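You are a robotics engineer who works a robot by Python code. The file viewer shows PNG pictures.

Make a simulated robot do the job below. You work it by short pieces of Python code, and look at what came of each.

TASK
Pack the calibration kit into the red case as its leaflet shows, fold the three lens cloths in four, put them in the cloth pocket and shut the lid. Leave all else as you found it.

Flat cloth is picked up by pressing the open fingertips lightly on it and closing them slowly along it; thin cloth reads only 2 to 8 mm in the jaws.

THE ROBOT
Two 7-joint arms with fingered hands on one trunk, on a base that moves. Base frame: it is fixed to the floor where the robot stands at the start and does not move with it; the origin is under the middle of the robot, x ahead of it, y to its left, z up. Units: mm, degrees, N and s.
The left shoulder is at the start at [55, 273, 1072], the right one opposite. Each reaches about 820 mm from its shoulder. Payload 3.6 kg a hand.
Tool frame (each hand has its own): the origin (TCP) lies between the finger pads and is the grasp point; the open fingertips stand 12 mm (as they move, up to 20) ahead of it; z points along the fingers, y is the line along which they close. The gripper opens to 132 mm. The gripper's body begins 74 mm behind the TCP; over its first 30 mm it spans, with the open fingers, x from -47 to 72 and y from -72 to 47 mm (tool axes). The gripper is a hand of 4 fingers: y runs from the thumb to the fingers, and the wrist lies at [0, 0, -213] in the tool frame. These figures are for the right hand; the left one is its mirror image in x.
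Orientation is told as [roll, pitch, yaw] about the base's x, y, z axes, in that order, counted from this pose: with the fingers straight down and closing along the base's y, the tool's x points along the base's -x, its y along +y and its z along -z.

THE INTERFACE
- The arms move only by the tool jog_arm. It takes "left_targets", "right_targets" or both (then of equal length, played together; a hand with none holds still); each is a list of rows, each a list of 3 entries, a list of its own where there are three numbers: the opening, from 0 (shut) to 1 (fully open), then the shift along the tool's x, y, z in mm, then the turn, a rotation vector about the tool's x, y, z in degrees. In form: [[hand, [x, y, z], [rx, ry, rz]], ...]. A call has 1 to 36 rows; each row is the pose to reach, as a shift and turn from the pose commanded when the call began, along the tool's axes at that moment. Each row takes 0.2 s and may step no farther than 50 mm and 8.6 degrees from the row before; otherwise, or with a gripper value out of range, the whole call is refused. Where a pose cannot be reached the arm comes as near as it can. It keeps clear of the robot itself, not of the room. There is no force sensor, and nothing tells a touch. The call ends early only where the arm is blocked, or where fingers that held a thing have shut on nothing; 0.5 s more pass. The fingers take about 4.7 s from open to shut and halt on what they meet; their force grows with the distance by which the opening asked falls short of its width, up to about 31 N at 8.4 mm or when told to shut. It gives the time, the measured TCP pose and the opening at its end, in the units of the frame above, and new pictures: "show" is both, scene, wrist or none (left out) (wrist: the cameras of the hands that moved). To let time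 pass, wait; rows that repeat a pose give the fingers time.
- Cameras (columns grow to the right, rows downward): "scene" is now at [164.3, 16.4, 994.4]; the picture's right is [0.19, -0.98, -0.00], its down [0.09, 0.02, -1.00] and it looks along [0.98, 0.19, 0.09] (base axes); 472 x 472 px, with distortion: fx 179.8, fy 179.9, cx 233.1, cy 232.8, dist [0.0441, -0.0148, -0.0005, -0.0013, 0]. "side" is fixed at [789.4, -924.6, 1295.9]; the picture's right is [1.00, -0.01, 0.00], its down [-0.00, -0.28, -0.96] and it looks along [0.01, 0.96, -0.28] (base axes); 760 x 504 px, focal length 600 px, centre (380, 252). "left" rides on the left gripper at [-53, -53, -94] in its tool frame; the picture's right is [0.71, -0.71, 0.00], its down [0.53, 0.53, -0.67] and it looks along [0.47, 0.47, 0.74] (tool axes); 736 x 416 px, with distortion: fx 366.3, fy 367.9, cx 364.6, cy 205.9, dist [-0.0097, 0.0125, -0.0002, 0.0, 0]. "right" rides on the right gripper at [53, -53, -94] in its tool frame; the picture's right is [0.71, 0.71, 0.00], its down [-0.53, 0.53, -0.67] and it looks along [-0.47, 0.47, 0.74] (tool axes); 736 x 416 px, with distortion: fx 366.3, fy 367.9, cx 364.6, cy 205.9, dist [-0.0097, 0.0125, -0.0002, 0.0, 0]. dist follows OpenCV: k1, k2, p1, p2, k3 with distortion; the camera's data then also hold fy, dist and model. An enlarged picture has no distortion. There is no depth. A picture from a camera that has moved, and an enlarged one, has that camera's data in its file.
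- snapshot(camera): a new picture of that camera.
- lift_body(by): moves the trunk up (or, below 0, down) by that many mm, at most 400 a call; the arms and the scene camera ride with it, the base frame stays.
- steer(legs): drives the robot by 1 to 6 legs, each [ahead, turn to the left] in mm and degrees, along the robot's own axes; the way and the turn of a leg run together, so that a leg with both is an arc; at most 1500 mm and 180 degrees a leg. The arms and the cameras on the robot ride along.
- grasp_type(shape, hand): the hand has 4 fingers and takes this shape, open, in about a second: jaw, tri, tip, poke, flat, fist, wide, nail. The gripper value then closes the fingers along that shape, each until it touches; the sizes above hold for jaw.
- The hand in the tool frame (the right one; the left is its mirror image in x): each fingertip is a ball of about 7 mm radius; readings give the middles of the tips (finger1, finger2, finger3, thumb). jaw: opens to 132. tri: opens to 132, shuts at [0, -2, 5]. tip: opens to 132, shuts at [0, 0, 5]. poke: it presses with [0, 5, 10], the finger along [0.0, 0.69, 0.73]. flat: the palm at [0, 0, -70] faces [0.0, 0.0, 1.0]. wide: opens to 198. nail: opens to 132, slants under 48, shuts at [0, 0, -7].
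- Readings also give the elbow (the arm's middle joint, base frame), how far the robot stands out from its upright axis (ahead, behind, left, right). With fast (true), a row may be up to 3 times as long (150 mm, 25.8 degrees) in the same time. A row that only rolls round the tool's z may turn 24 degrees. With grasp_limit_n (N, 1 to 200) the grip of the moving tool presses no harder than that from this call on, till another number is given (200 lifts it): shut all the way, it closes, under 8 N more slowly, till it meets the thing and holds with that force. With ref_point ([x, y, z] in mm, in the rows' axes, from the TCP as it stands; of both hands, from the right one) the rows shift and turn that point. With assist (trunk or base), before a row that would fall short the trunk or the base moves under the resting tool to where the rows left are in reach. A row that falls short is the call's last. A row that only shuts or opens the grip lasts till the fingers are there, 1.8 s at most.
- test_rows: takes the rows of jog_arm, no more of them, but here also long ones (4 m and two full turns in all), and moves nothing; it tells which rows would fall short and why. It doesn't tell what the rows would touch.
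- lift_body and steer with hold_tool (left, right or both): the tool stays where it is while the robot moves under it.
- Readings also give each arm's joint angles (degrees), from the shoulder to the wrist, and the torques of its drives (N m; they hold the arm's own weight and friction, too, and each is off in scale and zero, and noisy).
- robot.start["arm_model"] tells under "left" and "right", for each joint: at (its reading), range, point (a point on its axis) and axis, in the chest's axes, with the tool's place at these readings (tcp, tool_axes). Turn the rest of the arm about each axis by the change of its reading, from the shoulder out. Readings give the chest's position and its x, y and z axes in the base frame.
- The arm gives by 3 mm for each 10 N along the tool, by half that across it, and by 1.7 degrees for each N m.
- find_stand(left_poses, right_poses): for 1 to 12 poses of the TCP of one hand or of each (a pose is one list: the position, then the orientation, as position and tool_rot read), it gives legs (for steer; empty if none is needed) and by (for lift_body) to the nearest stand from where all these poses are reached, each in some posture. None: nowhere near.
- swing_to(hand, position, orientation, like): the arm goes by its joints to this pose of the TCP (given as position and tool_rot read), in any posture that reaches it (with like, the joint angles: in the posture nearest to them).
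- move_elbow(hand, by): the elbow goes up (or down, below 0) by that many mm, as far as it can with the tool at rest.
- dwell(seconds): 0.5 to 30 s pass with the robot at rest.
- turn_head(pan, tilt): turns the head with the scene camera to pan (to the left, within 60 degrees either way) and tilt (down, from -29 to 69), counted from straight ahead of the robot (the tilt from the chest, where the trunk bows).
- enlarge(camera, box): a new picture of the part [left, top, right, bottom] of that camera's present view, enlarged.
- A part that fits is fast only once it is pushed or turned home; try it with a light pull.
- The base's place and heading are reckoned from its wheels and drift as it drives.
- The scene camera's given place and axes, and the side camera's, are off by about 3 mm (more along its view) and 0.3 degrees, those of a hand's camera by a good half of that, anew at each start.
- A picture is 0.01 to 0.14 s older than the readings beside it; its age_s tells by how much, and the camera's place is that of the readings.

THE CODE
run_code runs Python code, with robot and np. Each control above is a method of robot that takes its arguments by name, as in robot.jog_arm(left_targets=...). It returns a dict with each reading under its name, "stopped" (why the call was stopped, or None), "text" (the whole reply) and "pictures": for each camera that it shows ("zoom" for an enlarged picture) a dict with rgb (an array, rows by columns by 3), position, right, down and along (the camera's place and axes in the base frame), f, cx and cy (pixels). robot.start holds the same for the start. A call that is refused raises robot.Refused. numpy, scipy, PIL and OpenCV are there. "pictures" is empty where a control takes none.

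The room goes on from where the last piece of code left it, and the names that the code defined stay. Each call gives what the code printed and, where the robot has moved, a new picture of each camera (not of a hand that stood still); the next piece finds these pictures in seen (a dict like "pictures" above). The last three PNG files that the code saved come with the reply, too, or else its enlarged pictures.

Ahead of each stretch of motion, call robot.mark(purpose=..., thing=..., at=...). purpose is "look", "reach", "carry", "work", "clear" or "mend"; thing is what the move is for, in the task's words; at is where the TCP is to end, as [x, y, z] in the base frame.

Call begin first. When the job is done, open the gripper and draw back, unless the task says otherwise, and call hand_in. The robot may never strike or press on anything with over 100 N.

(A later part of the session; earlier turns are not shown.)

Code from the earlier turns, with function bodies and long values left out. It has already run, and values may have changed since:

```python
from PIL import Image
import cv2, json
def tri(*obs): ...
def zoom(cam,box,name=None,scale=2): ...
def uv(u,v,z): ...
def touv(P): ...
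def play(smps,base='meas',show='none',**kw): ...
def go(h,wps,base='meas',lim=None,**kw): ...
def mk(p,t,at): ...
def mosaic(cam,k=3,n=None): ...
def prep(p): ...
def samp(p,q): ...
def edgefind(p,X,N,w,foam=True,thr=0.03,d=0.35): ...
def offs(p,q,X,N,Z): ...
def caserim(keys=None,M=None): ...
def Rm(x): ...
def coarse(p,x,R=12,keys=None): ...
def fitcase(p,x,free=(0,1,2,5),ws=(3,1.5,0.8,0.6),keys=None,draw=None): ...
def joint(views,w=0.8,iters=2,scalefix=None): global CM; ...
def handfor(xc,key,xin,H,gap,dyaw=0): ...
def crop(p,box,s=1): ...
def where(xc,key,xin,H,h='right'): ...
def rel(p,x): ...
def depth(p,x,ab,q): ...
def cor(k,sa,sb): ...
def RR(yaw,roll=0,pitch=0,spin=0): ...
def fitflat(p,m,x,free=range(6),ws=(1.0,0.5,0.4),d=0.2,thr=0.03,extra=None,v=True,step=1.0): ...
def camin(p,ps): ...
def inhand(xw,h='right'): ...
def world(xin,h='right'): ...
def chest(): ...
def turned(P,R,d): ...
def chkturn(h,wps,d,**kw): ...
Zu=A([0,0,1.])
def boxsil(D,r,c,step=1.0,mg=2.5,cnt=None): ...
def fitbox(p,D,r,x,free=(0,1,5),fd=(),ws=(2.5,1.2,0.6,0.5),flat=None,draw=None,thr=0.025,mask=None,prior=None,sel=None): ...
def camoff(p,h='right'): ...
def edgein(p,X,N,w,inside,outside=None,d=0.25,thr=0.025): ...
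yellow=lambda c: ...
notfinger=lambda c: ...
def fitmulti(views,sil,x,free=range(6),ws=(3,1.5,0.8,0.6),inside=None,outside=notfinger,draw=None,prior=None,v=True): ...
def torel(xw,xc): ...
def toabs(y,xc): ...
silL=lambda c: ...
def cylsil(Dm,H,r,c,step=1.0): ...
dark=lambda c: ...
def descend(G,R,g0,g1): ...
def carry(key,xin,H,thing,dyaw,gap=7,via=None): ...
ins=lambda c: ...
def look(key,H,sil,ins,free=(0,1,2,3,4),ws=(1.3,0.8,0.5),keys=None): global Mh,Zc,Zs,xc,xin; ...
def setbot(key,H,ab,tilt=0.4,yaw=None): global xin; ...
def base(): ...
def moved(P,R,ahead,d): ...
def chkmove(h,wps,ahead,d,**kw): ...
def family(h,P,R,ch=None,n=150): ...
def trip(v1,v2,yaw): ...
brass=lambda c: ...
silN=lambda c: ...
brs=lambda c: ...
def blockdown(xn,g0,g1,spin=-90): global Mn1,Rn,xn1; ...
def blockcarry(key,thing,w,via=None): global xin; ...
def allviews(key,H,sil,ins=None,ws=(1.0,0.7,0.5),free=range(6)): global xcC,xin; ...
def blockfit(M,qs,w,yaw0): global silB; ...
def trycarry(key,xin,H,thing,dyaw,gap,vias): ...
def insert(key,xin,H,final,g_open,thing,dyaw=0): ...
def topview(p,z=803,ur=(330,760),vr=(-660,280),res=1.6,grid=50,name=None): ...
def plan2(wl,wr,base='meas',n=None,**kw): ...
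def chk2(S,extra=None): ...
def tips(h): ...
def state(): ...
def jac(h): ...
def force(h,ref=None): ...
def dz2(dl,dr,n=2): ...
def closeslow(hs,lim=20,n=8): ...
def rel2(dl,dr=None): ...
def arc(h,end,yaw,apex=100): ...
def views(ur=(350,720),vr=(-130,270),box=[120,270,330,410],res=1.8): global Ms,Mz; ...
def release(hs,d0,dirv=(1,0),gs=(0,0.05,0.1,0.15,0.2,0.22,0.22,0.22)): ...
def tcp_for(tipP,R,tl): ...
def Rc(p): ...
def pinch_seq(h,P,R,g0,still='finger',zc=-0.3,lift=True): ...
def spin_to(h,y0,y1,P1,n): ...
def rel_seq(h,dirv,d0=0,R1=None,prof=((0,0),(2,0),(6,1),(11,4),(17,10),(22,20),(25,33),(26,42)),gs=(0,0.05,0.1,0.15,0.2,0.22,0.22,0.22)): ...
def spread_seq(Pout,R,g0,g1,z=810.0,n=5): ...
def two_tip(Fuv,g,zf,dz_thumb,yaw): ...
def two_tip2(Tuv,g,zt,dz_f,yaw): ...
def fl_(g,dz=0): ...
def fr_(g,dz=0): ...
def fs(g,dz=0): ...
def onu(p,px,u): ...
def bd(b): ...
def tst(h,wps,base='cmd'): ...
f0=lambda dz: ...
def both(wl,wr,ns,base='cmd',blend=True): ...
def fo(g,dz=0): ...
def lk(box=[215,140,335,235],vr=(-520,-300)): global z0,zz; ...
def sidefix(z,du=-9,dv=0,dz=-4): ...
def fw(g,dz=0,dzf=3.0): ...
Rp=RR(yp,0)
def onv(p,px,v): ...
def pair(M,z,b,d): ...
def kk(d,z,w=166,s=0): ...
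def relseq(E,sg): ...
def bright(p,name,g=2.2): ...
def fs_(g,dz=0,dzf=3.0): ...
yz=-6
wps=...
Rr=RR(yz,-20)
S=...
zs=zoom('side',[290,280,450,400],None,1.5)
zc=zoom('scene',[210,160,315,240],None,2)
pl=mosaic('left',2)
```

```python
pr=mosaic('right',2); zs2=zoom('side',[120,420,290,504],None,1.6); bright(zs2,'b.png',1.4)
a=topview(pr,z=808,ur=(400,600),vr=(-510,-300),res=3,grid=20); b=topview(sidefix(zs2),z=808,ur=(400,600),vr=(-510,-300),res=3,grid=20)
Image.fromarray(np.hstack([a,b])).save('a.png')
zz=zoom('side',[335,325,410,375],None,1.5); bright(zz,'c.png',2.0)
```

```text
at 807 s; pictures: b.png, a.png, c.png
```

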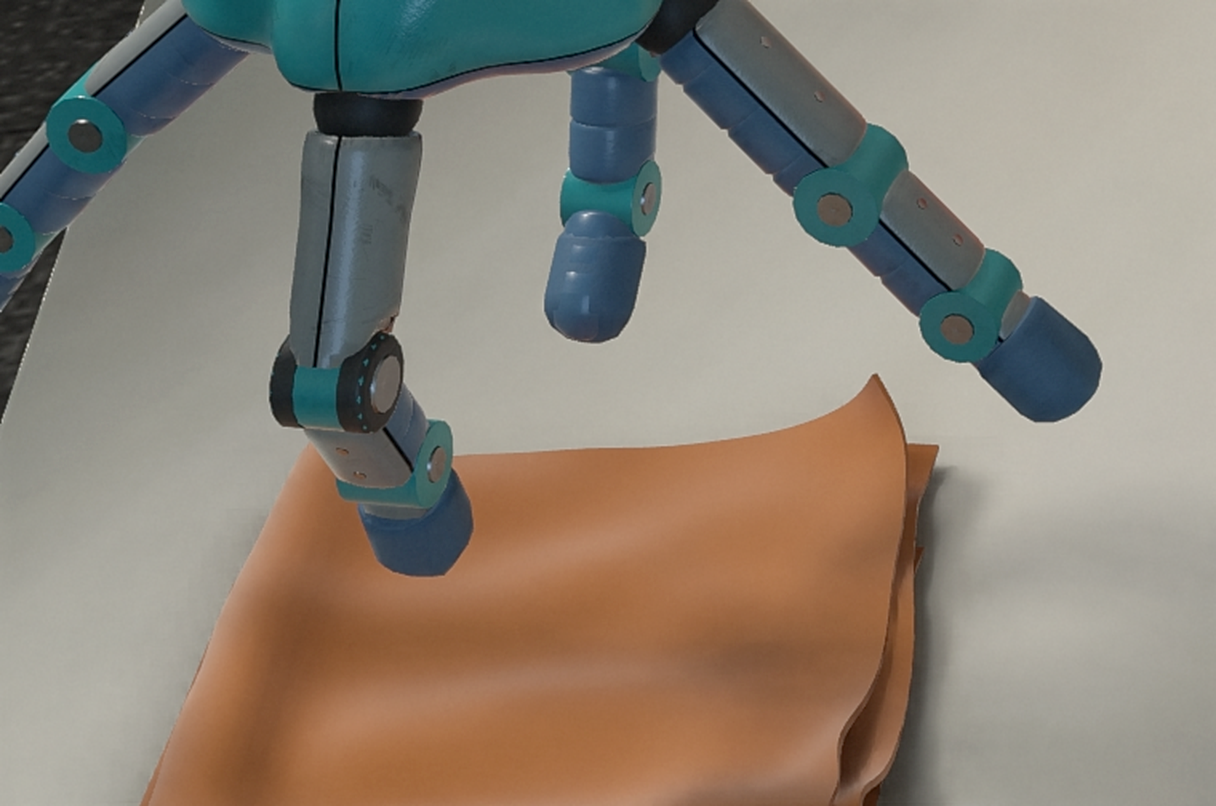

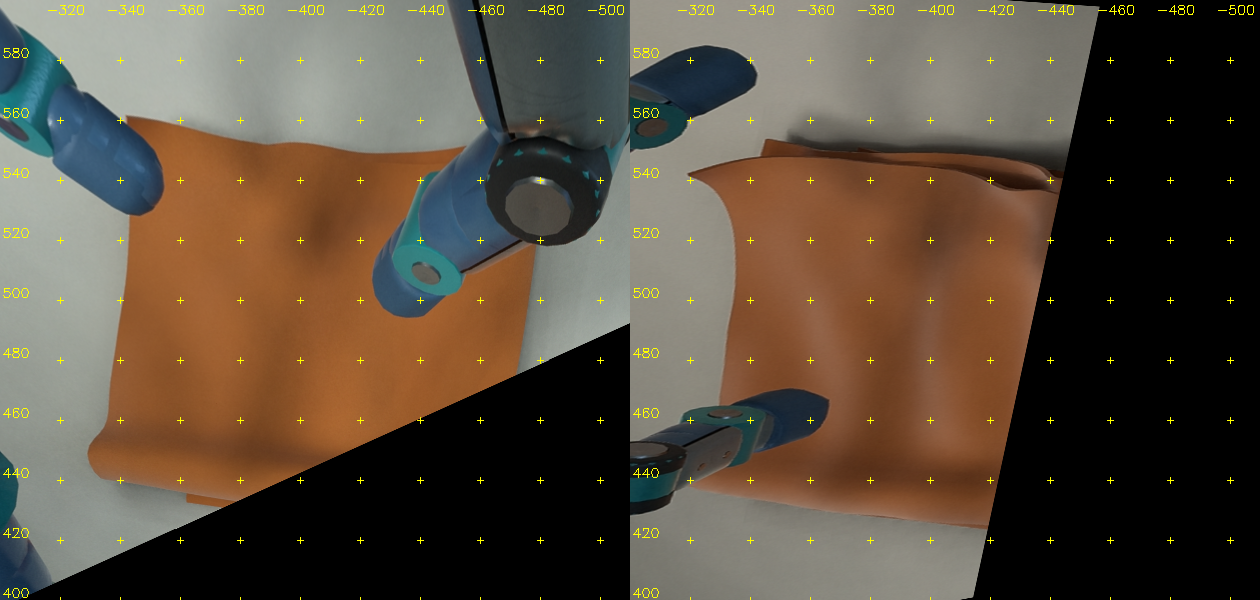

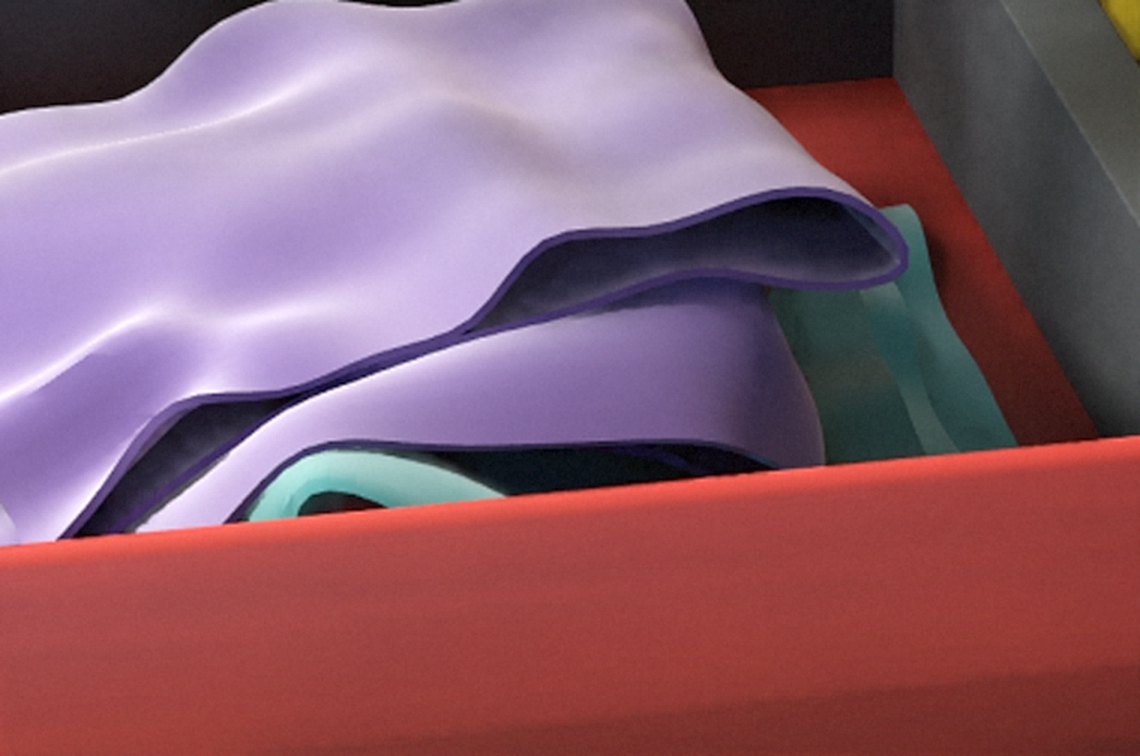

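```python
R0_=RR(-8.8)
wr=[(uv(490,-415,835),R0_,None),(uv(490,-418,818),R0_,None),(uv(490,-418,814.5),R0_,None),(uv(490,-418,814.5),R0_,None),(uv(494,-365,814.5),RR(-6),None)]
wl=[(uv(742,-70,922),RR(2),None),(uv(748,-110,924),RR(8),None),(uv(750,-135,924),Rp,None),(uv(750,-140,924),Rp,None),(uv(750,-142,924),Rp,None)]
S=both(wl,wr,[2,2,2,1,7]); ok=chk2(S)
mk('carry','orange lens cloth',wr[-1][0])
if ok: play(S,'cmd')
state()
pr=mosaic('right',2); pl=mosaic('left',2); bright(pl,'c.png',1.4)
zs2=zoom('side',[120,400,290,504],None,1.6); bright(zs2,'b.png',1.4)
a=topview(pr,z=808,ur=(400,600),vr=(-470,-250),res=3,grid=20); b=topview(pl,z=840,ur=(660,860),vr=(-200,20),res=3,grid=20)
Image.fromarray(np.hstack([a,b])).save('a.png')
```

```text
['every row is in reach']
left t 810.0 pos [762.7, 13.0, 923.6] rot [0.1, 0.1, 11.6] w 28.6 q [99.7, 48.2, -107.6, 67.6, -63.6, 70.7, -25.8] stopped None
right t 810.0 pos [558.2, -258.0, 815.2] rot [0.0, -0.1, -6.1] w 49.8 q [79.1, 24.5, -79.9, 77.1, 81.8, -79.1, -36.7] stopped None
left uv [ 749.5 -141.9  923.6] cmd z 924.0 w 28.6 [[-96.2, -0.4, -8.9], [-0.3, 21.0, 5.4], [94.7, -0.6, -7.7], [0.5, -20.9, 4.8]] [16.33, 4.38, 4.68, -2.44, 0.0, -0.01, 0.01]
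right uv [ 494.3 -365.8  815.2] cmd z 814.5 w 49.8 [[95.5, 0.1, -9.8], [-0.2, 31.8, 4.0], [-95.8, -0.8, -8.4], [-0.5, -30.3, 5.4]] [12.27, 3.25, 4.16, 1.01, 0.03, 0.03, -0.06]
at 810 s; pictures: scene, right, left, side, c.png, b.png, a.png
```

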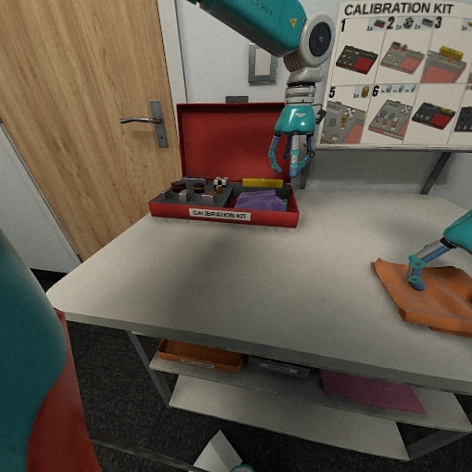

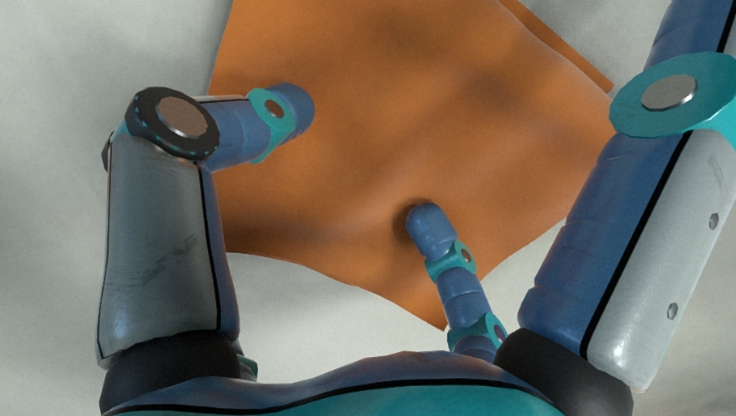

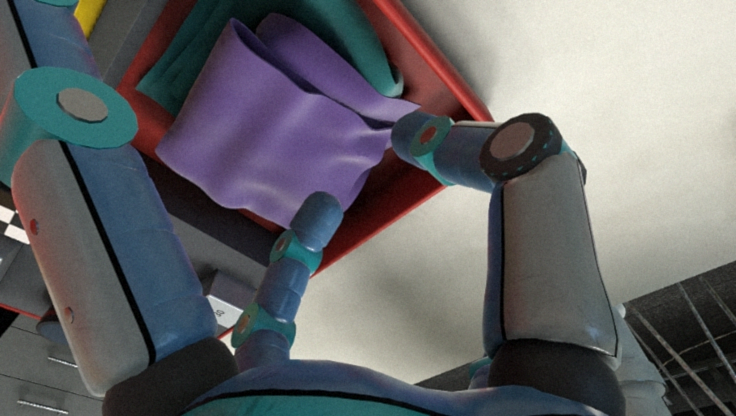

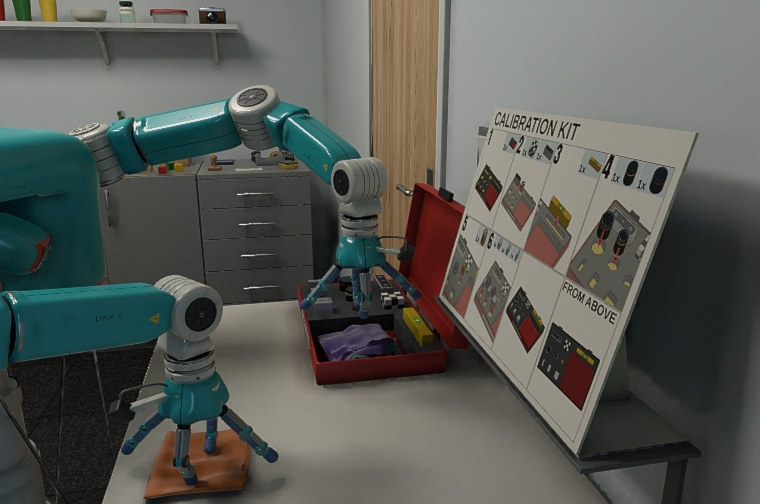

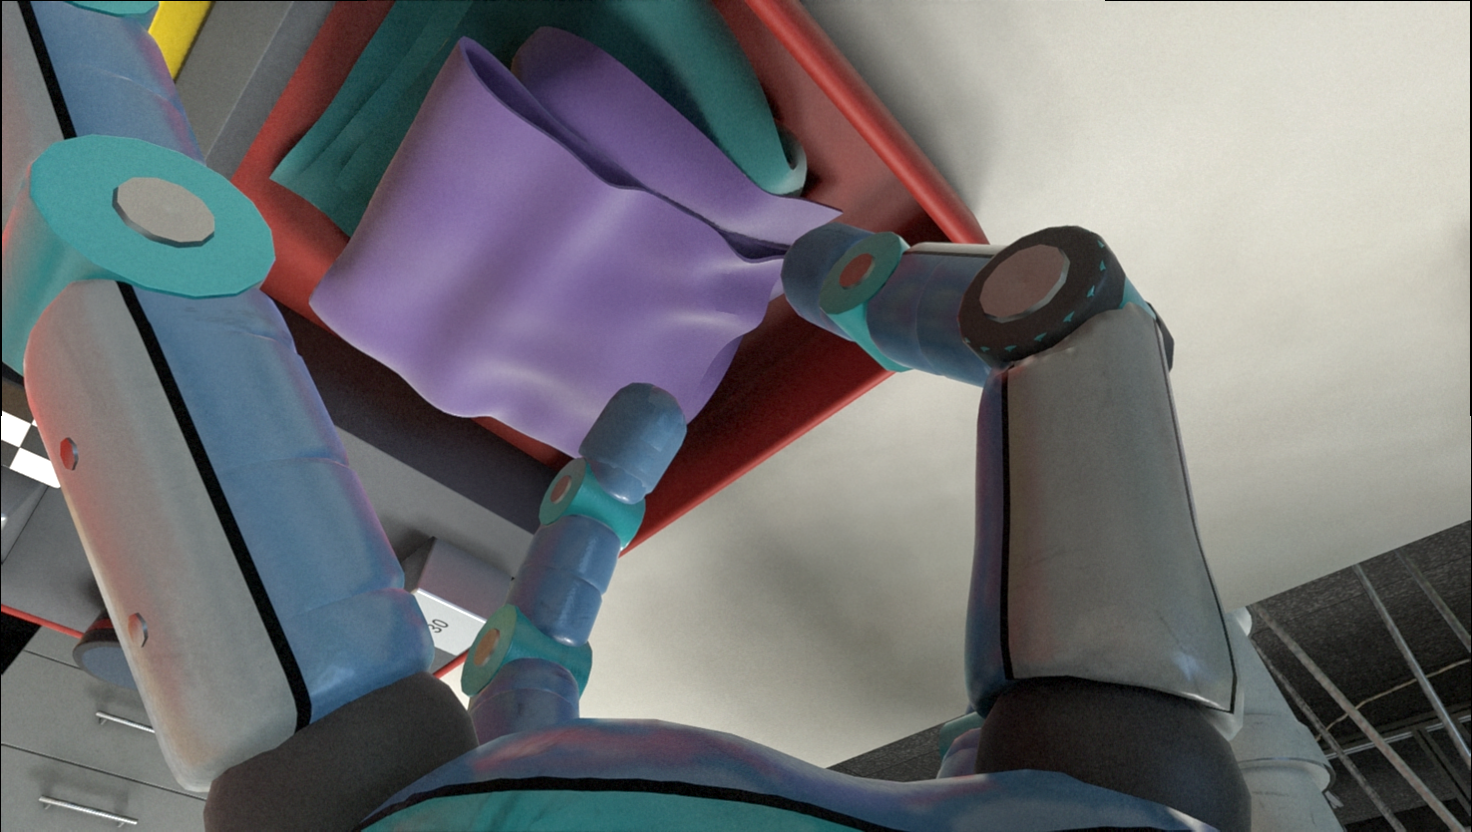

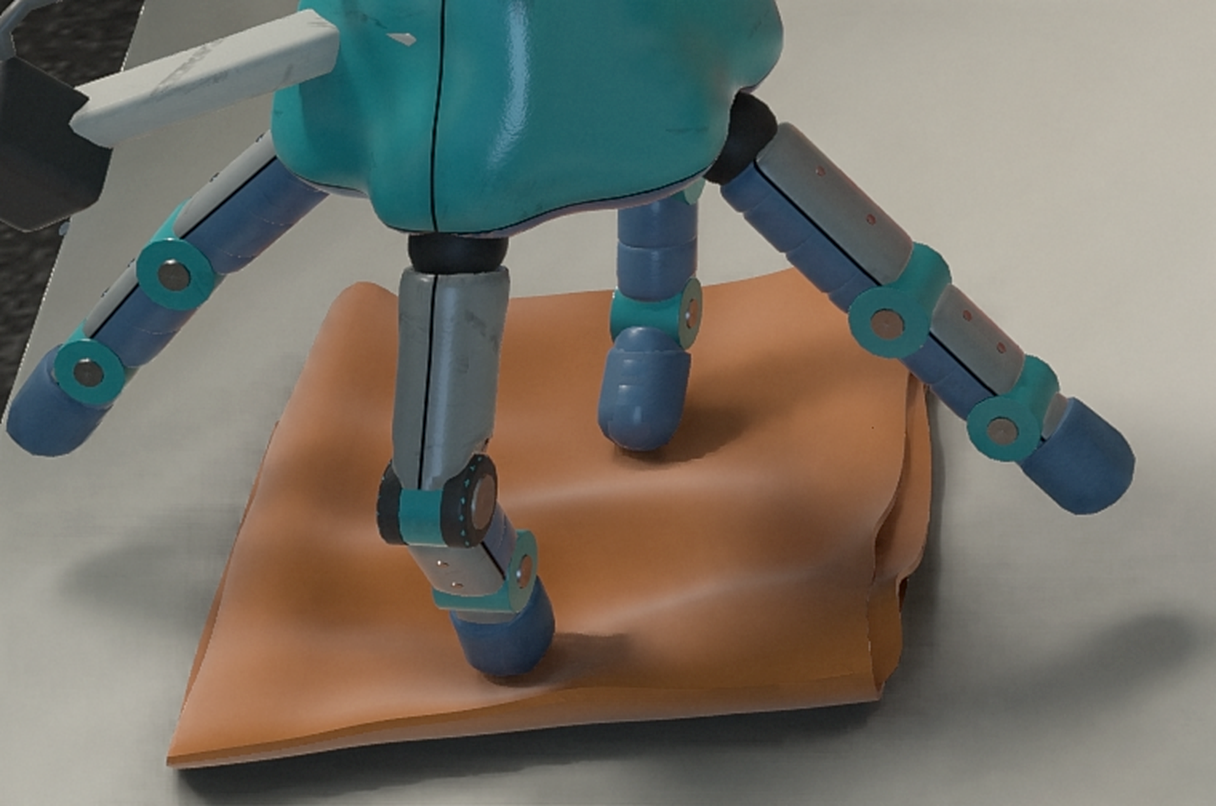

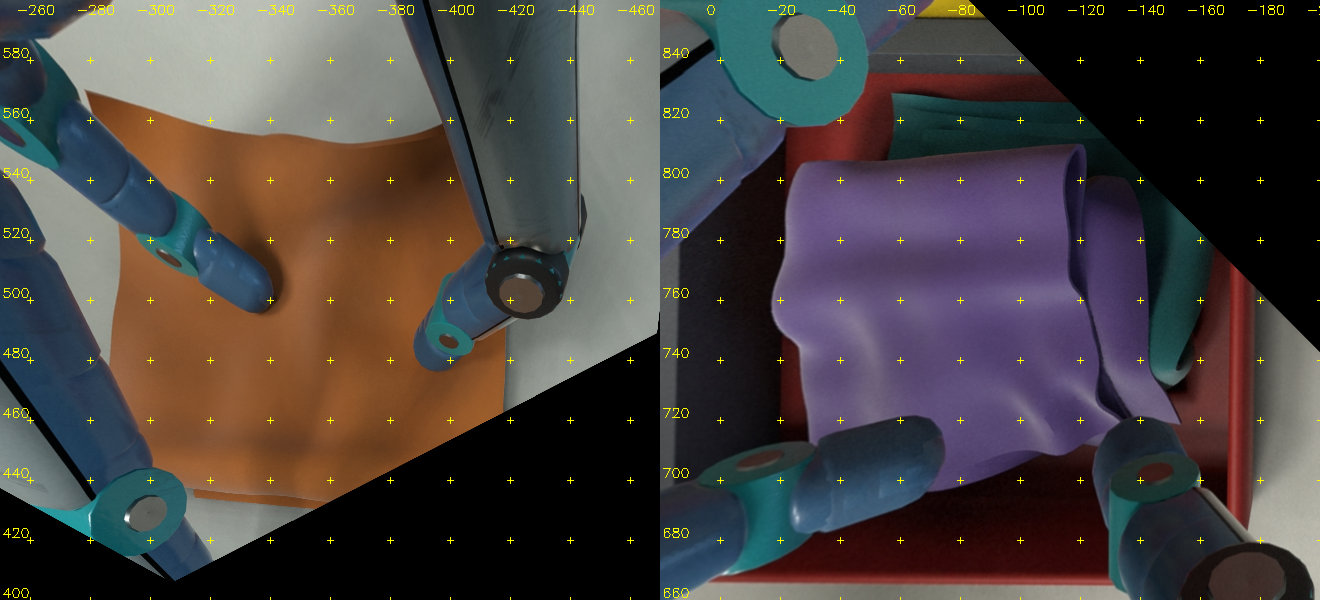

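```python
wr=[(uv(500,-305,814.5),RR(-2),None),(uv(500,-304,830),RR(-2),None),(uv(492,-340,875),RR(-6),None),(uv(450,-470,925),RR(-20),0.6),(uv(405,-545,945),RR(-30),0.8)]
wl=[(uv(720,-150,926),RR(5),None),(uv(690,-160,924),RR(-3),None),(uv(630,-180,918),RR(-22),None),(uv(520,-240,890),RR(-58),None),(uv(452,-288,862),RR(-78.3),0.24)]
S=both(wl,wr,[6,2,3,6,6]); ok=chk2(S)
n1=8
mk('carry','orange lens cloth',wr[0][0])
if ok:
    r=play({h:s[:n1] for h,s in S.items()},'cmd')
    mk('reach','orange lens cloth',wl[-1][0])
    if not r['stopped']: play({h:s[n1:] for h,s in S.items()},'cmd')
state()
pl=mosaic('left',2); Ms=mosaic('scene',2)
zs2=zoom('side',[110,370,290,504],None,1.6); bright(zs2,'b.png',1.4)
a=topview(pl,z=808,ur=(400,600),vr=(-400,-190),res=3,grid=20); b=topview(Ms,z=808,ur=(400,600),vr=(-400,-190),res=3,grid=20)
for t in tips('left')[[1,3]]:
    q=touv(t); cv2.circle(a,(int((-190-q[1])*3),int((600-q[0])*3)),21,(0,255,0),1)
Image.fromarray(np.hstack([a,b])).save('a.png')
```

```text
['every row is in reach']
left t 812.1 pos [707.6, -17.1, 923.4] rot [0.1, 0.1, -3.2] w 28.6 q [102.7, 49.0, -107.8, 81.4, -66.5, 67.4, -27.9] stopped None
right t 812.1 pos [551.8, -197.0, 827.5] rot [0.3, 0.0, -2.3] w 50.7 q [81.8, 18.0, -80.1, 76.8, 82.5, -80.2, -34.0] stopped None
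left t 815.6 pos [500.0, -190.7, 861.5] rot [-0.1, -0.2, -78.4] w 30.5 q [102.2, 20.4, -100.1, 90.0, -78.2, 63.4, -62.0] stopped None
right t 815.6 pos [507.5, -452.3, 942.5] rot [0.2, -0.1, -30.2] w 103.9 q [80.9, 57.1, -70.9, 91.5, 92.7, -88.6, -30.1] stopped None
left uv [ 450.9 -288.1  861.5] cmd z 862.0 w 30.5 [[-96.2, -0.4, -8.9], [-0.7, 21.8, 4.9], [94.7, -0.6, -7.7], [0.0, -22.2, 5.1]] [14.37, 5.22, 5.25, -1.11, -0.07, -0.11, 0.07]
right uv [ 405.2 -545.8  942.5] cmd z 945.0 w 103.9 [[95.2, 0.1, -8.5], [-0.1, 59.4, 5.2], [-95.8, -0.8, -8.4], [-0.5, -59.1, 6.4]] [13.51, 4.99, 5.52, 0.1, -0.06, -0.24, -0.09]
at 816 s; pictures: scene, right, left, side, b.png, a.png
```

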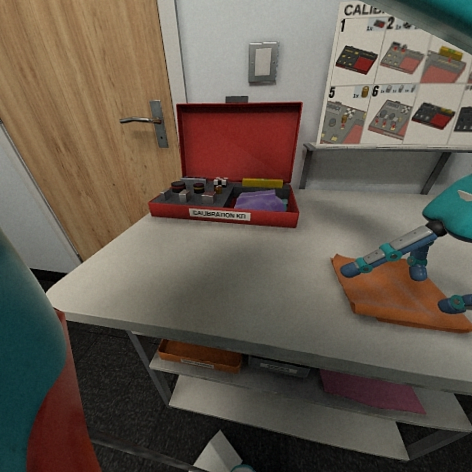

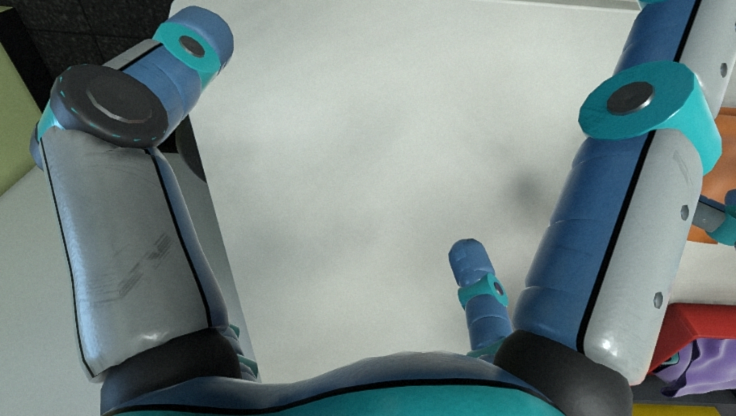

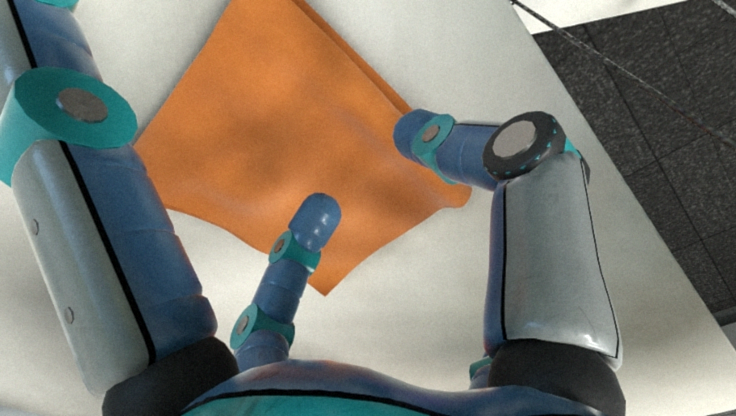

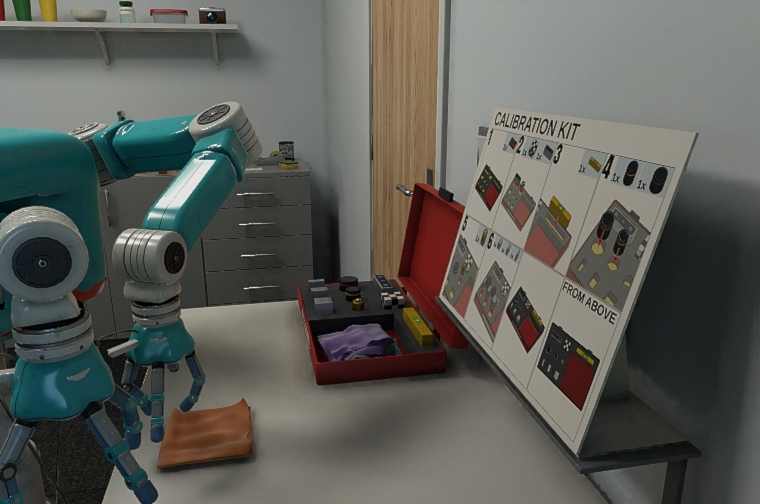

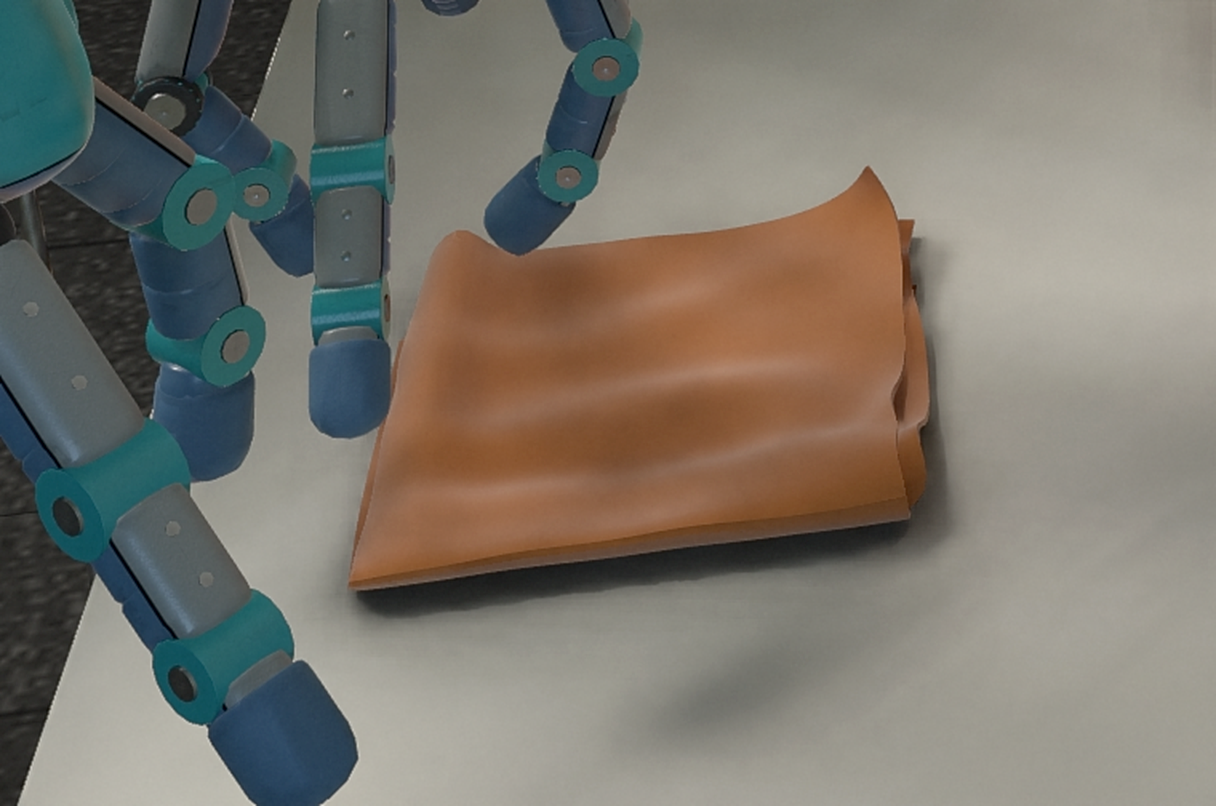

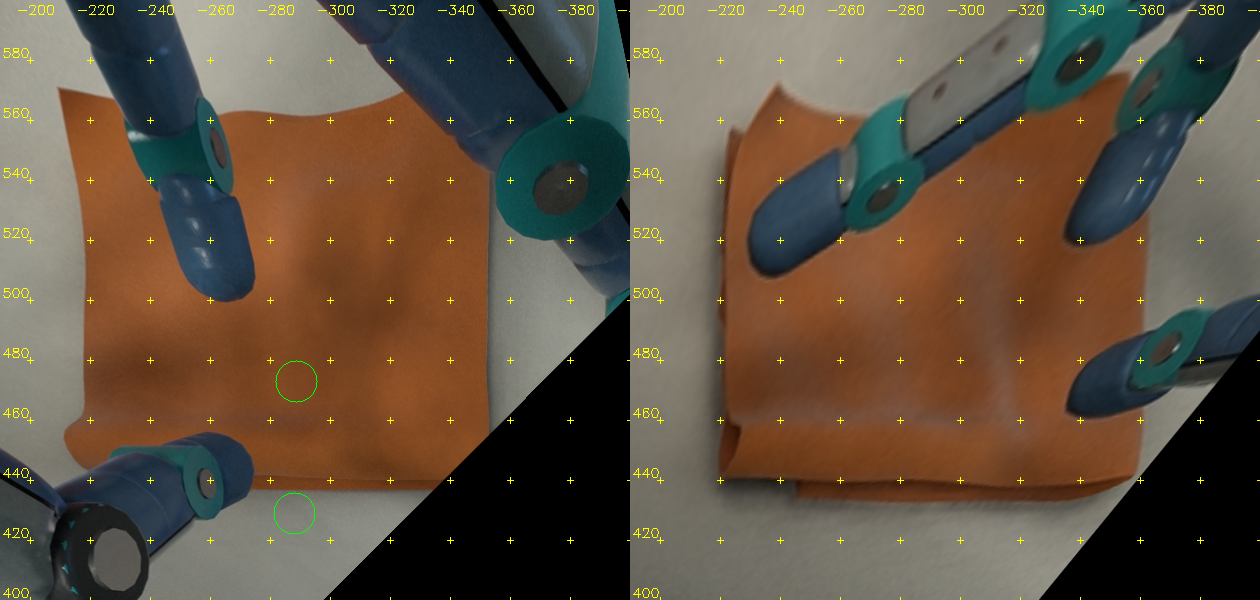

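```python
Ro=RR(-78.3,1.0); Po=uv(449.5,-290,811)
S=[(Po+Zu*dz,Ro,0.28) for dz in (42,28,16,8,3,0,0)]
S+=[(Po,Ro,float(g)) for g in np.r_[np.arange(0.25,0.03,-0.03),0,0]]
mk('reach','orange lens cloth',Po)
r=play({'left':S},'cmd',grasp_limit_n=16); state()
zs2=zoom('side',[110,390,270,490],None,1.6); bright(zs2,'b.png',1.4)
pl=zoom('left',[150,20,590,330],None,1.6); bright(pl,'a.png',1.3)
zc=zoom('scene',[320,240,472,360],None,2); bright(zc,'c.png',1.4)
```

```text
left t 819.9 pos [498.1, -193.2, 811.1] rot [0.9, 0.0, -78.4] w 14.0 q [98.7, 15.8, -104.5, 86.4, -81.8, 59.1, -60.7] stopped None
left uv [ 448.6 -290.2  811.1] cmd z 811.0 w 14.0 [[-76.1, 0.3, 4.3], [-0.3, 6.2, 0.5], [76.8, 0.9, 4.2], [0.8, -8.9, 2.3]] [13.38, 4.79, 4.3, -1.0, -0.09, 0.1, 0.0]
right uv [ 404.6 -545.6  943.1] cmd z 945.0 w 104.2 [[95.2, 0.1, -8.5], [-0.1, 59.4, 5.2], [-95.8, -0.8, -8.4], [-0.5, -59.1, 6.4]] [13.59, 5.43, 5.79, 0.38, -0.11, -0.19, -0.08]
at 820 s; pictures: scene, left, side, b.png, a.png, c.png
```

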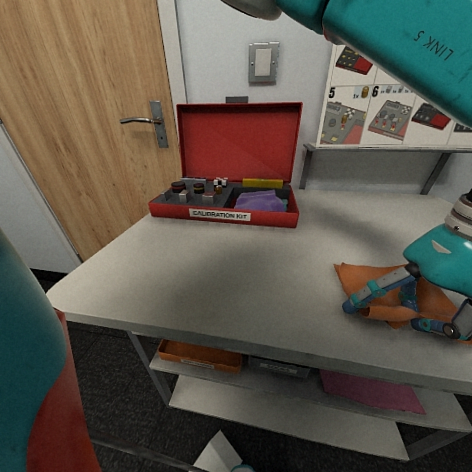

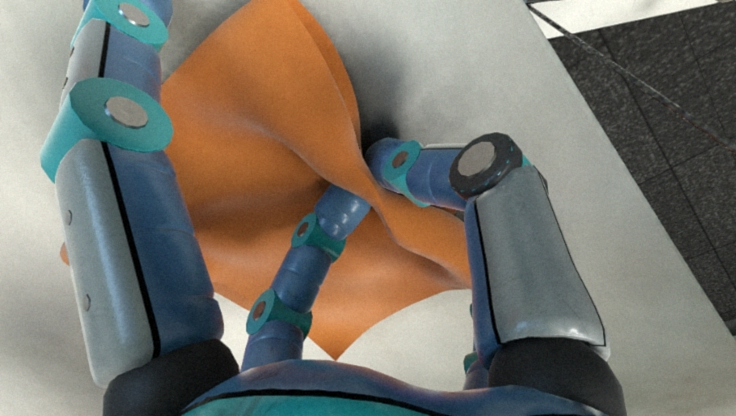

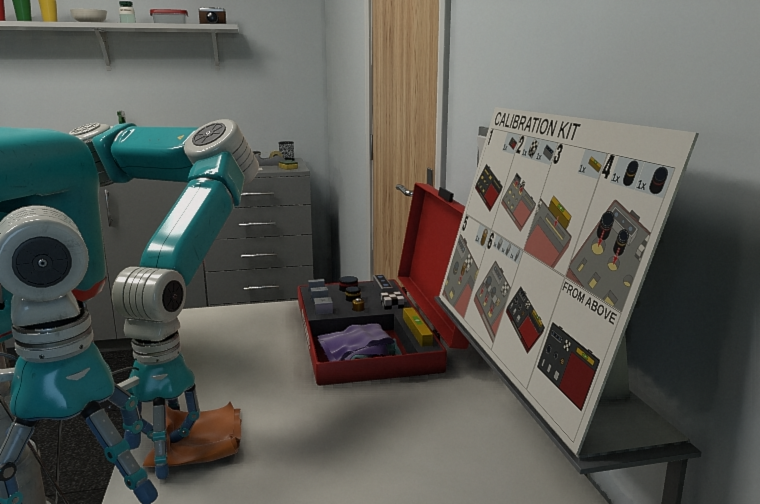

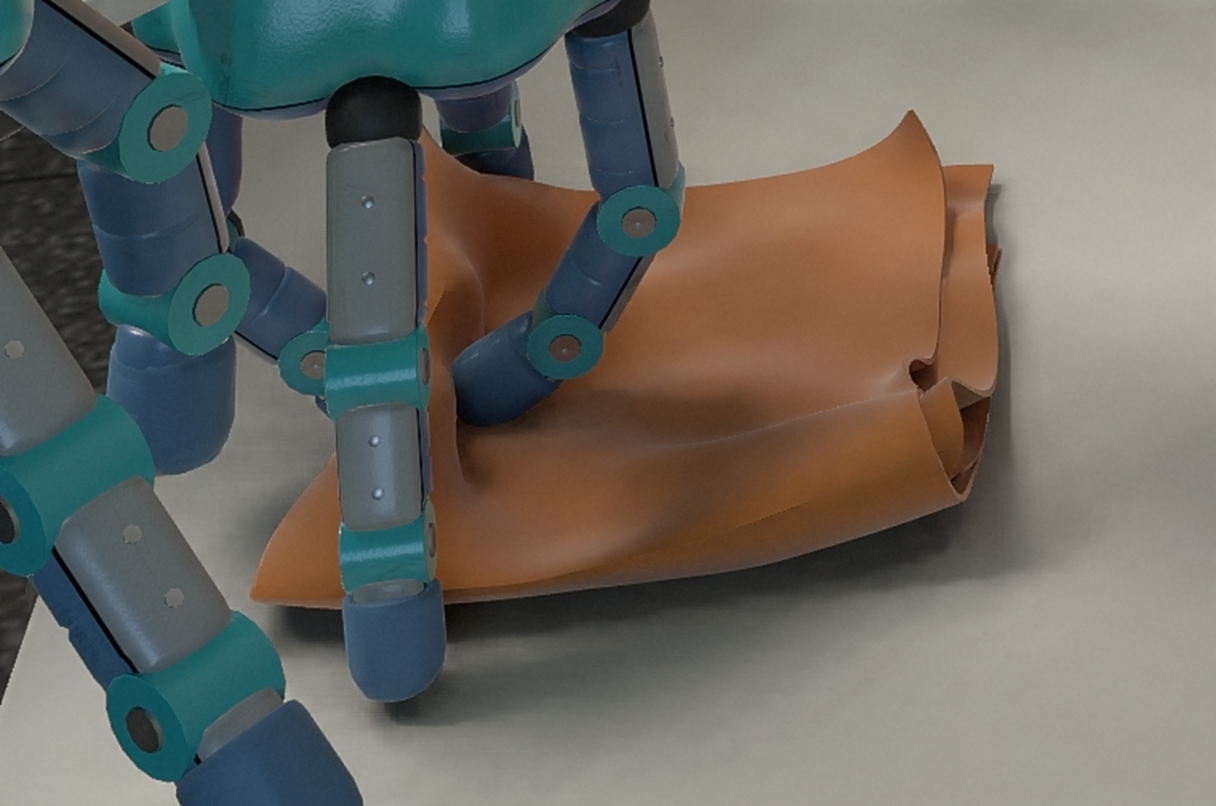

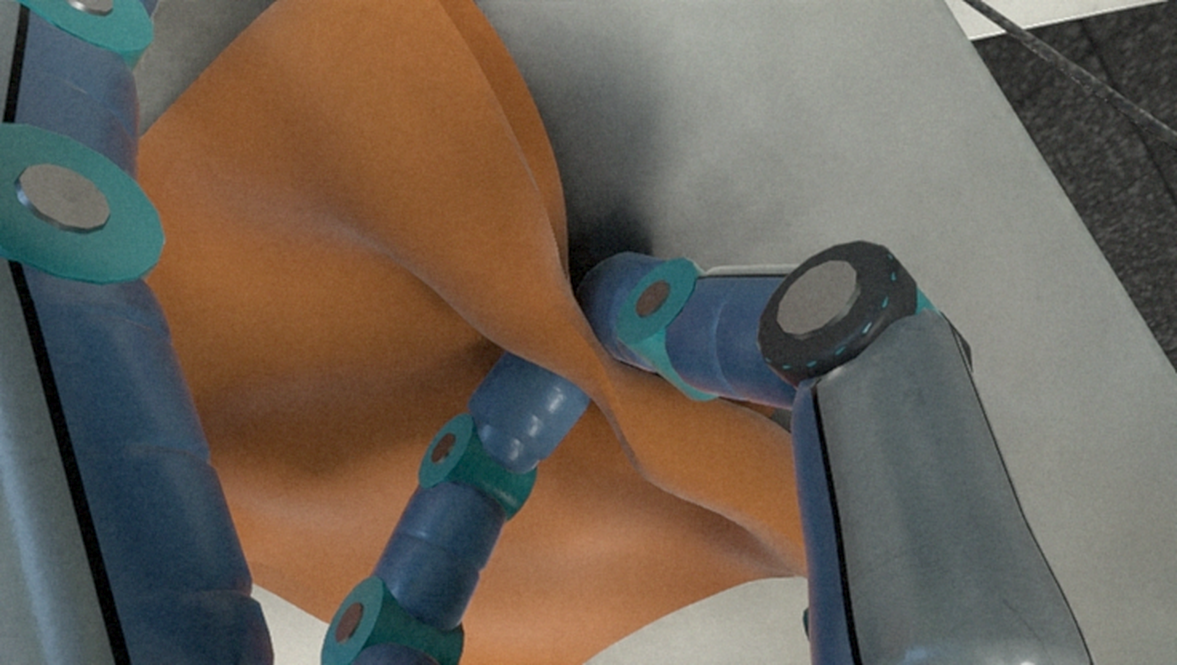

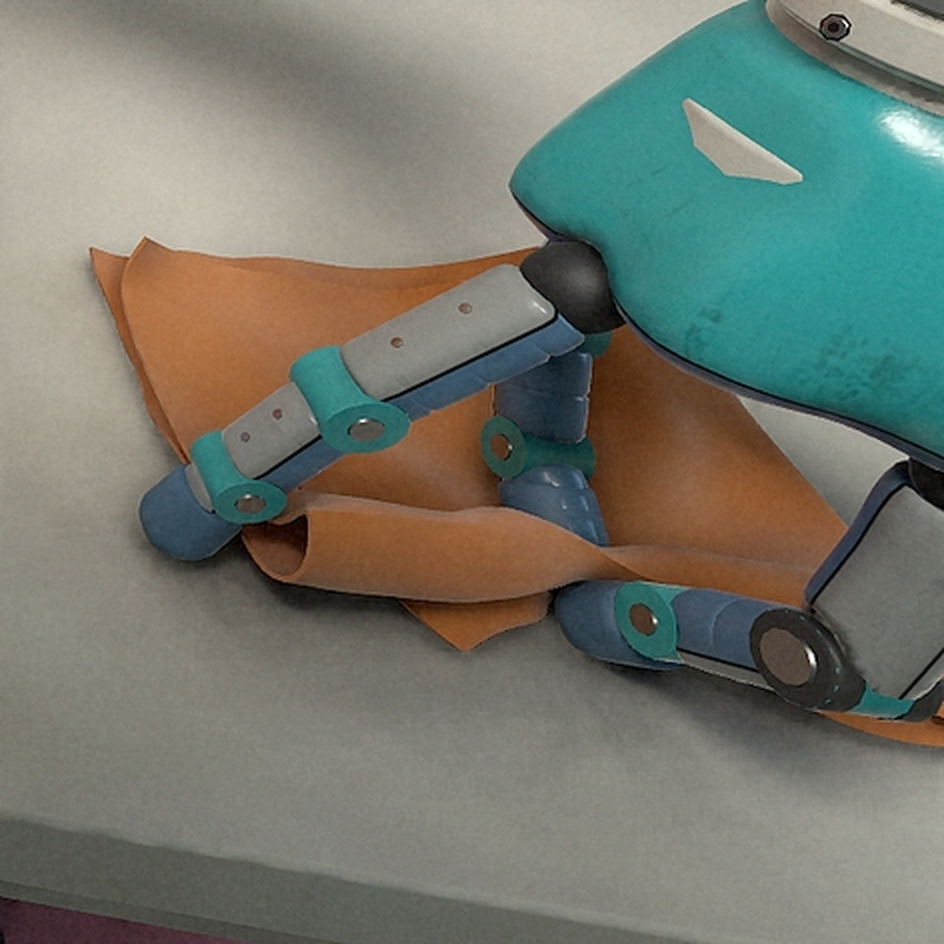

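```python
S=[(Po+Zu*dz+uv(du,0,0),Ro,0.0) for dz,du in ((4,0),(12,1),(22,3),(32,6),(39,8),(41,9))]
mk('carry','orange lens cloth',S[-1][0])
play({'left':S},'cmd'); state()
zs2=zoom('side',[110,380,270,480],None,1.6); bright(zs2,'b.png',1.4)
zc=zoom('scene',[320,230,472,360],None,2); bright(zc,'c.png',1.5)
```

```text
left t 821.6 pos [507.6, -191.1, 851.3] rot [0.9, 0.0, -78.4] w 13.7 q [101.8, 19.4, -101.7, 88.4, -78.7, 62.4, -62.6] stopped None
left uv [ 458.3 -290.1  851.3] cmd z 852.0 w 13.7 [[-76.1, 0.3, 4.3], [-0.3, 6.2, 0.5], [74.3, -0.6, 3.8], [0.8, -8.9, 2.3]] [14.7, 5.37, 5.22, -0.86, -0.04, -0.1, 0.05]
right uv [ 404.7 -545.7  943.1] cmd z 945.0 w 104.2 [[95.2, 0.1, -8.5], [-0.1, 59.4, 5.2], [-95.8, -0.8, -8.4], [-0.5, -59.1, 6.4]] [13.02, 5.42, 5.58, 0.27, -0.11, -0.18, -0.1]
at 822 s; pictures: scene, left, side, b.png, c.png
```

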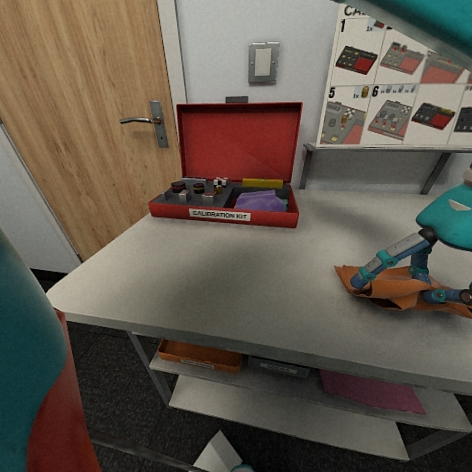

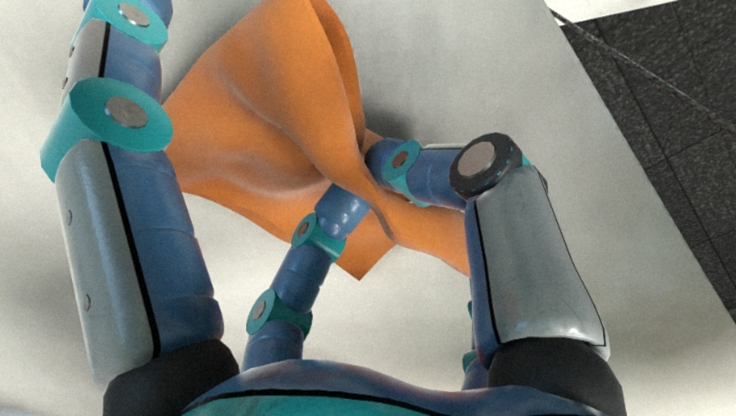

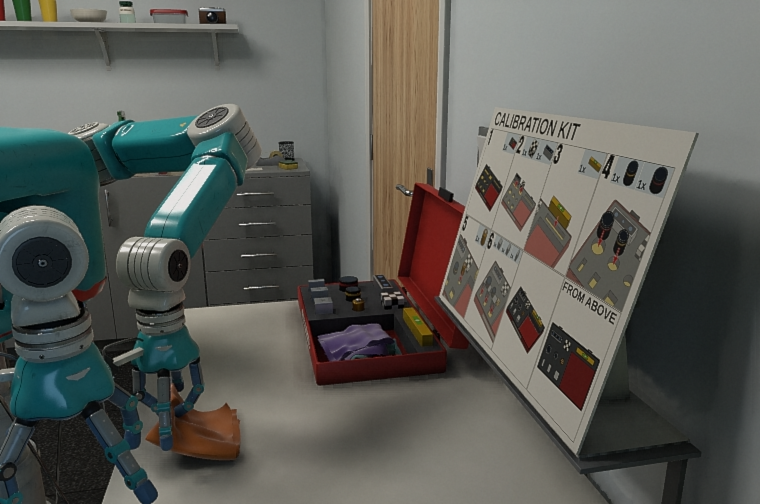

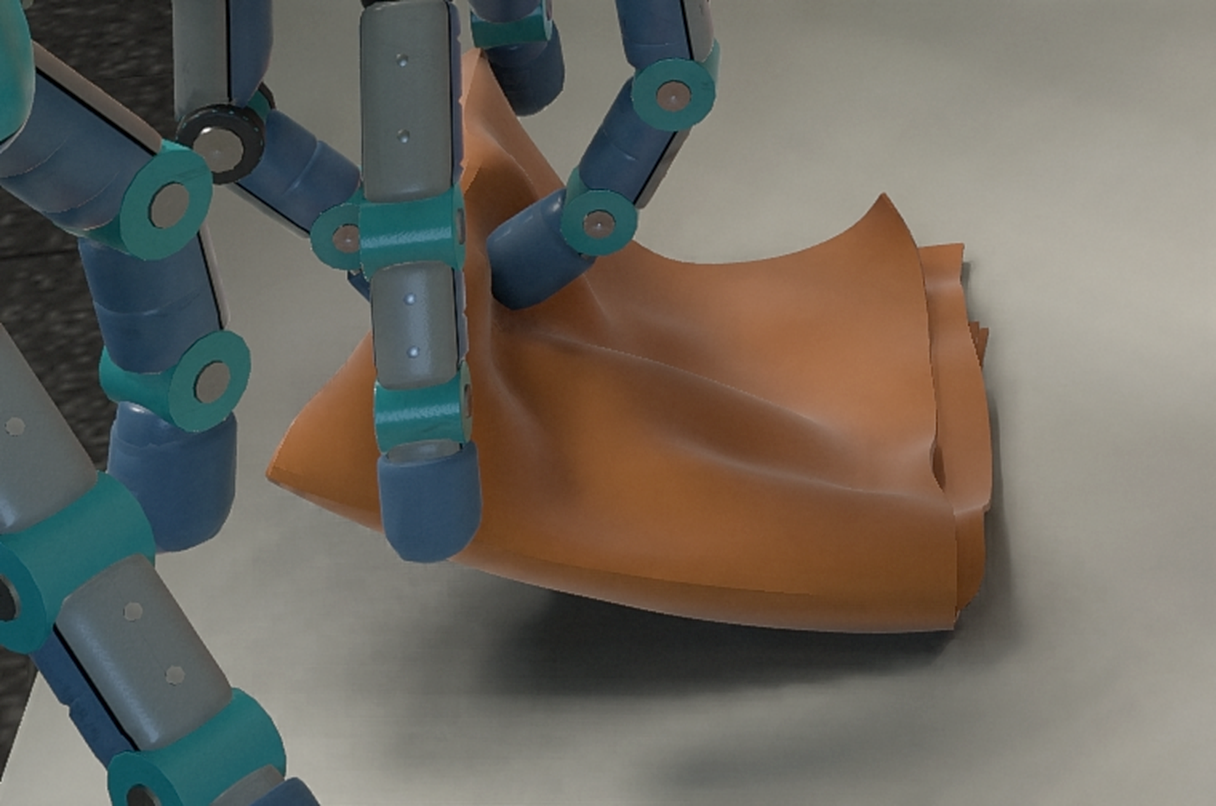

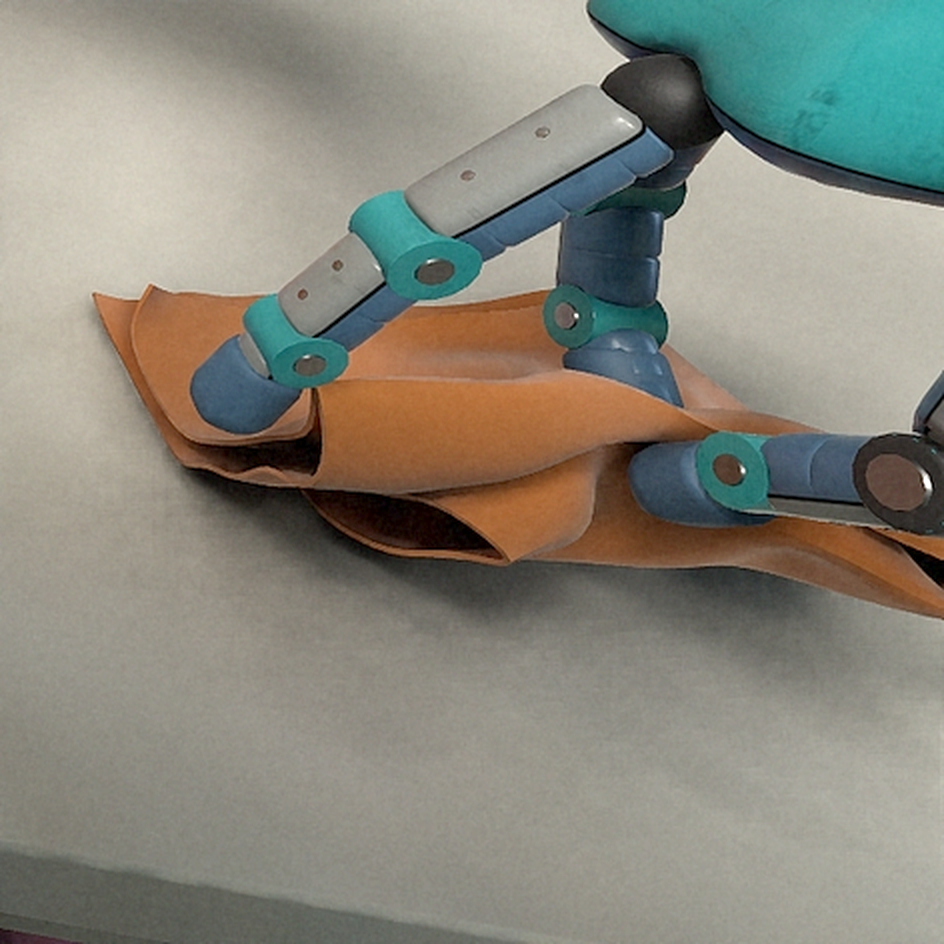

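```python
Rv=RR(-78.3)
wps=[(uv(478,-290,895),Rv,None),(uv(495,-280,950),Rv,None),(uv(540,-235,992),Rv,None),(uv(600,-180,1000),Rv,None)]
print(tst('left',wps+[(uv(805,-85,990),Rv,None)]))
mk('carry','orange lens cloth',wps[-1][0])
go('left',wps,'cmd',v=16,blend=40); state()
zs=zoom('side',[190,240,370,420],None,1.5); bright(zs,'a.png',1.5)
zc=zoom('scene',[250,100,420,270],None,2); bright(zc,'c.png',1.5)
```

```text
(22, 'every row is in reach')
left t 825.7 pos [624.2, -55.5, 999.5] rot [0.1, -0.1, -78.4] w 13.7 q [106.9, 51.3, -94.7, 96.2, -69.3, 77.1, -85.6] stopped None
left uv [ 600.  -180.9  999.5] cmd z 1000.0 w 13.7 [[-76.1, 0.3, 4.3], [-0.3, 6.2, 0.5], [74.3, -0.6, 3.8], [0.8, -8.9, 2.3]] [13.83, 3.84, 5.66, -2.15, 0.09, 0.05, -0.03]
right uv [ 404.8 -545.6  943.1] cmd z 945.0 w 104.2 [[95.2, 0.1, -8.5], [-0.1, 59.4, 5.2], [-95.8, -0.8, -8.4], [-0.5, -59.1, 6.4]] [13.32, 5.61, 5.83, 0.24, -0.08, -0.2, -0.07]
at 826 s; pictures: scene, left, side, a.png, c.png
```

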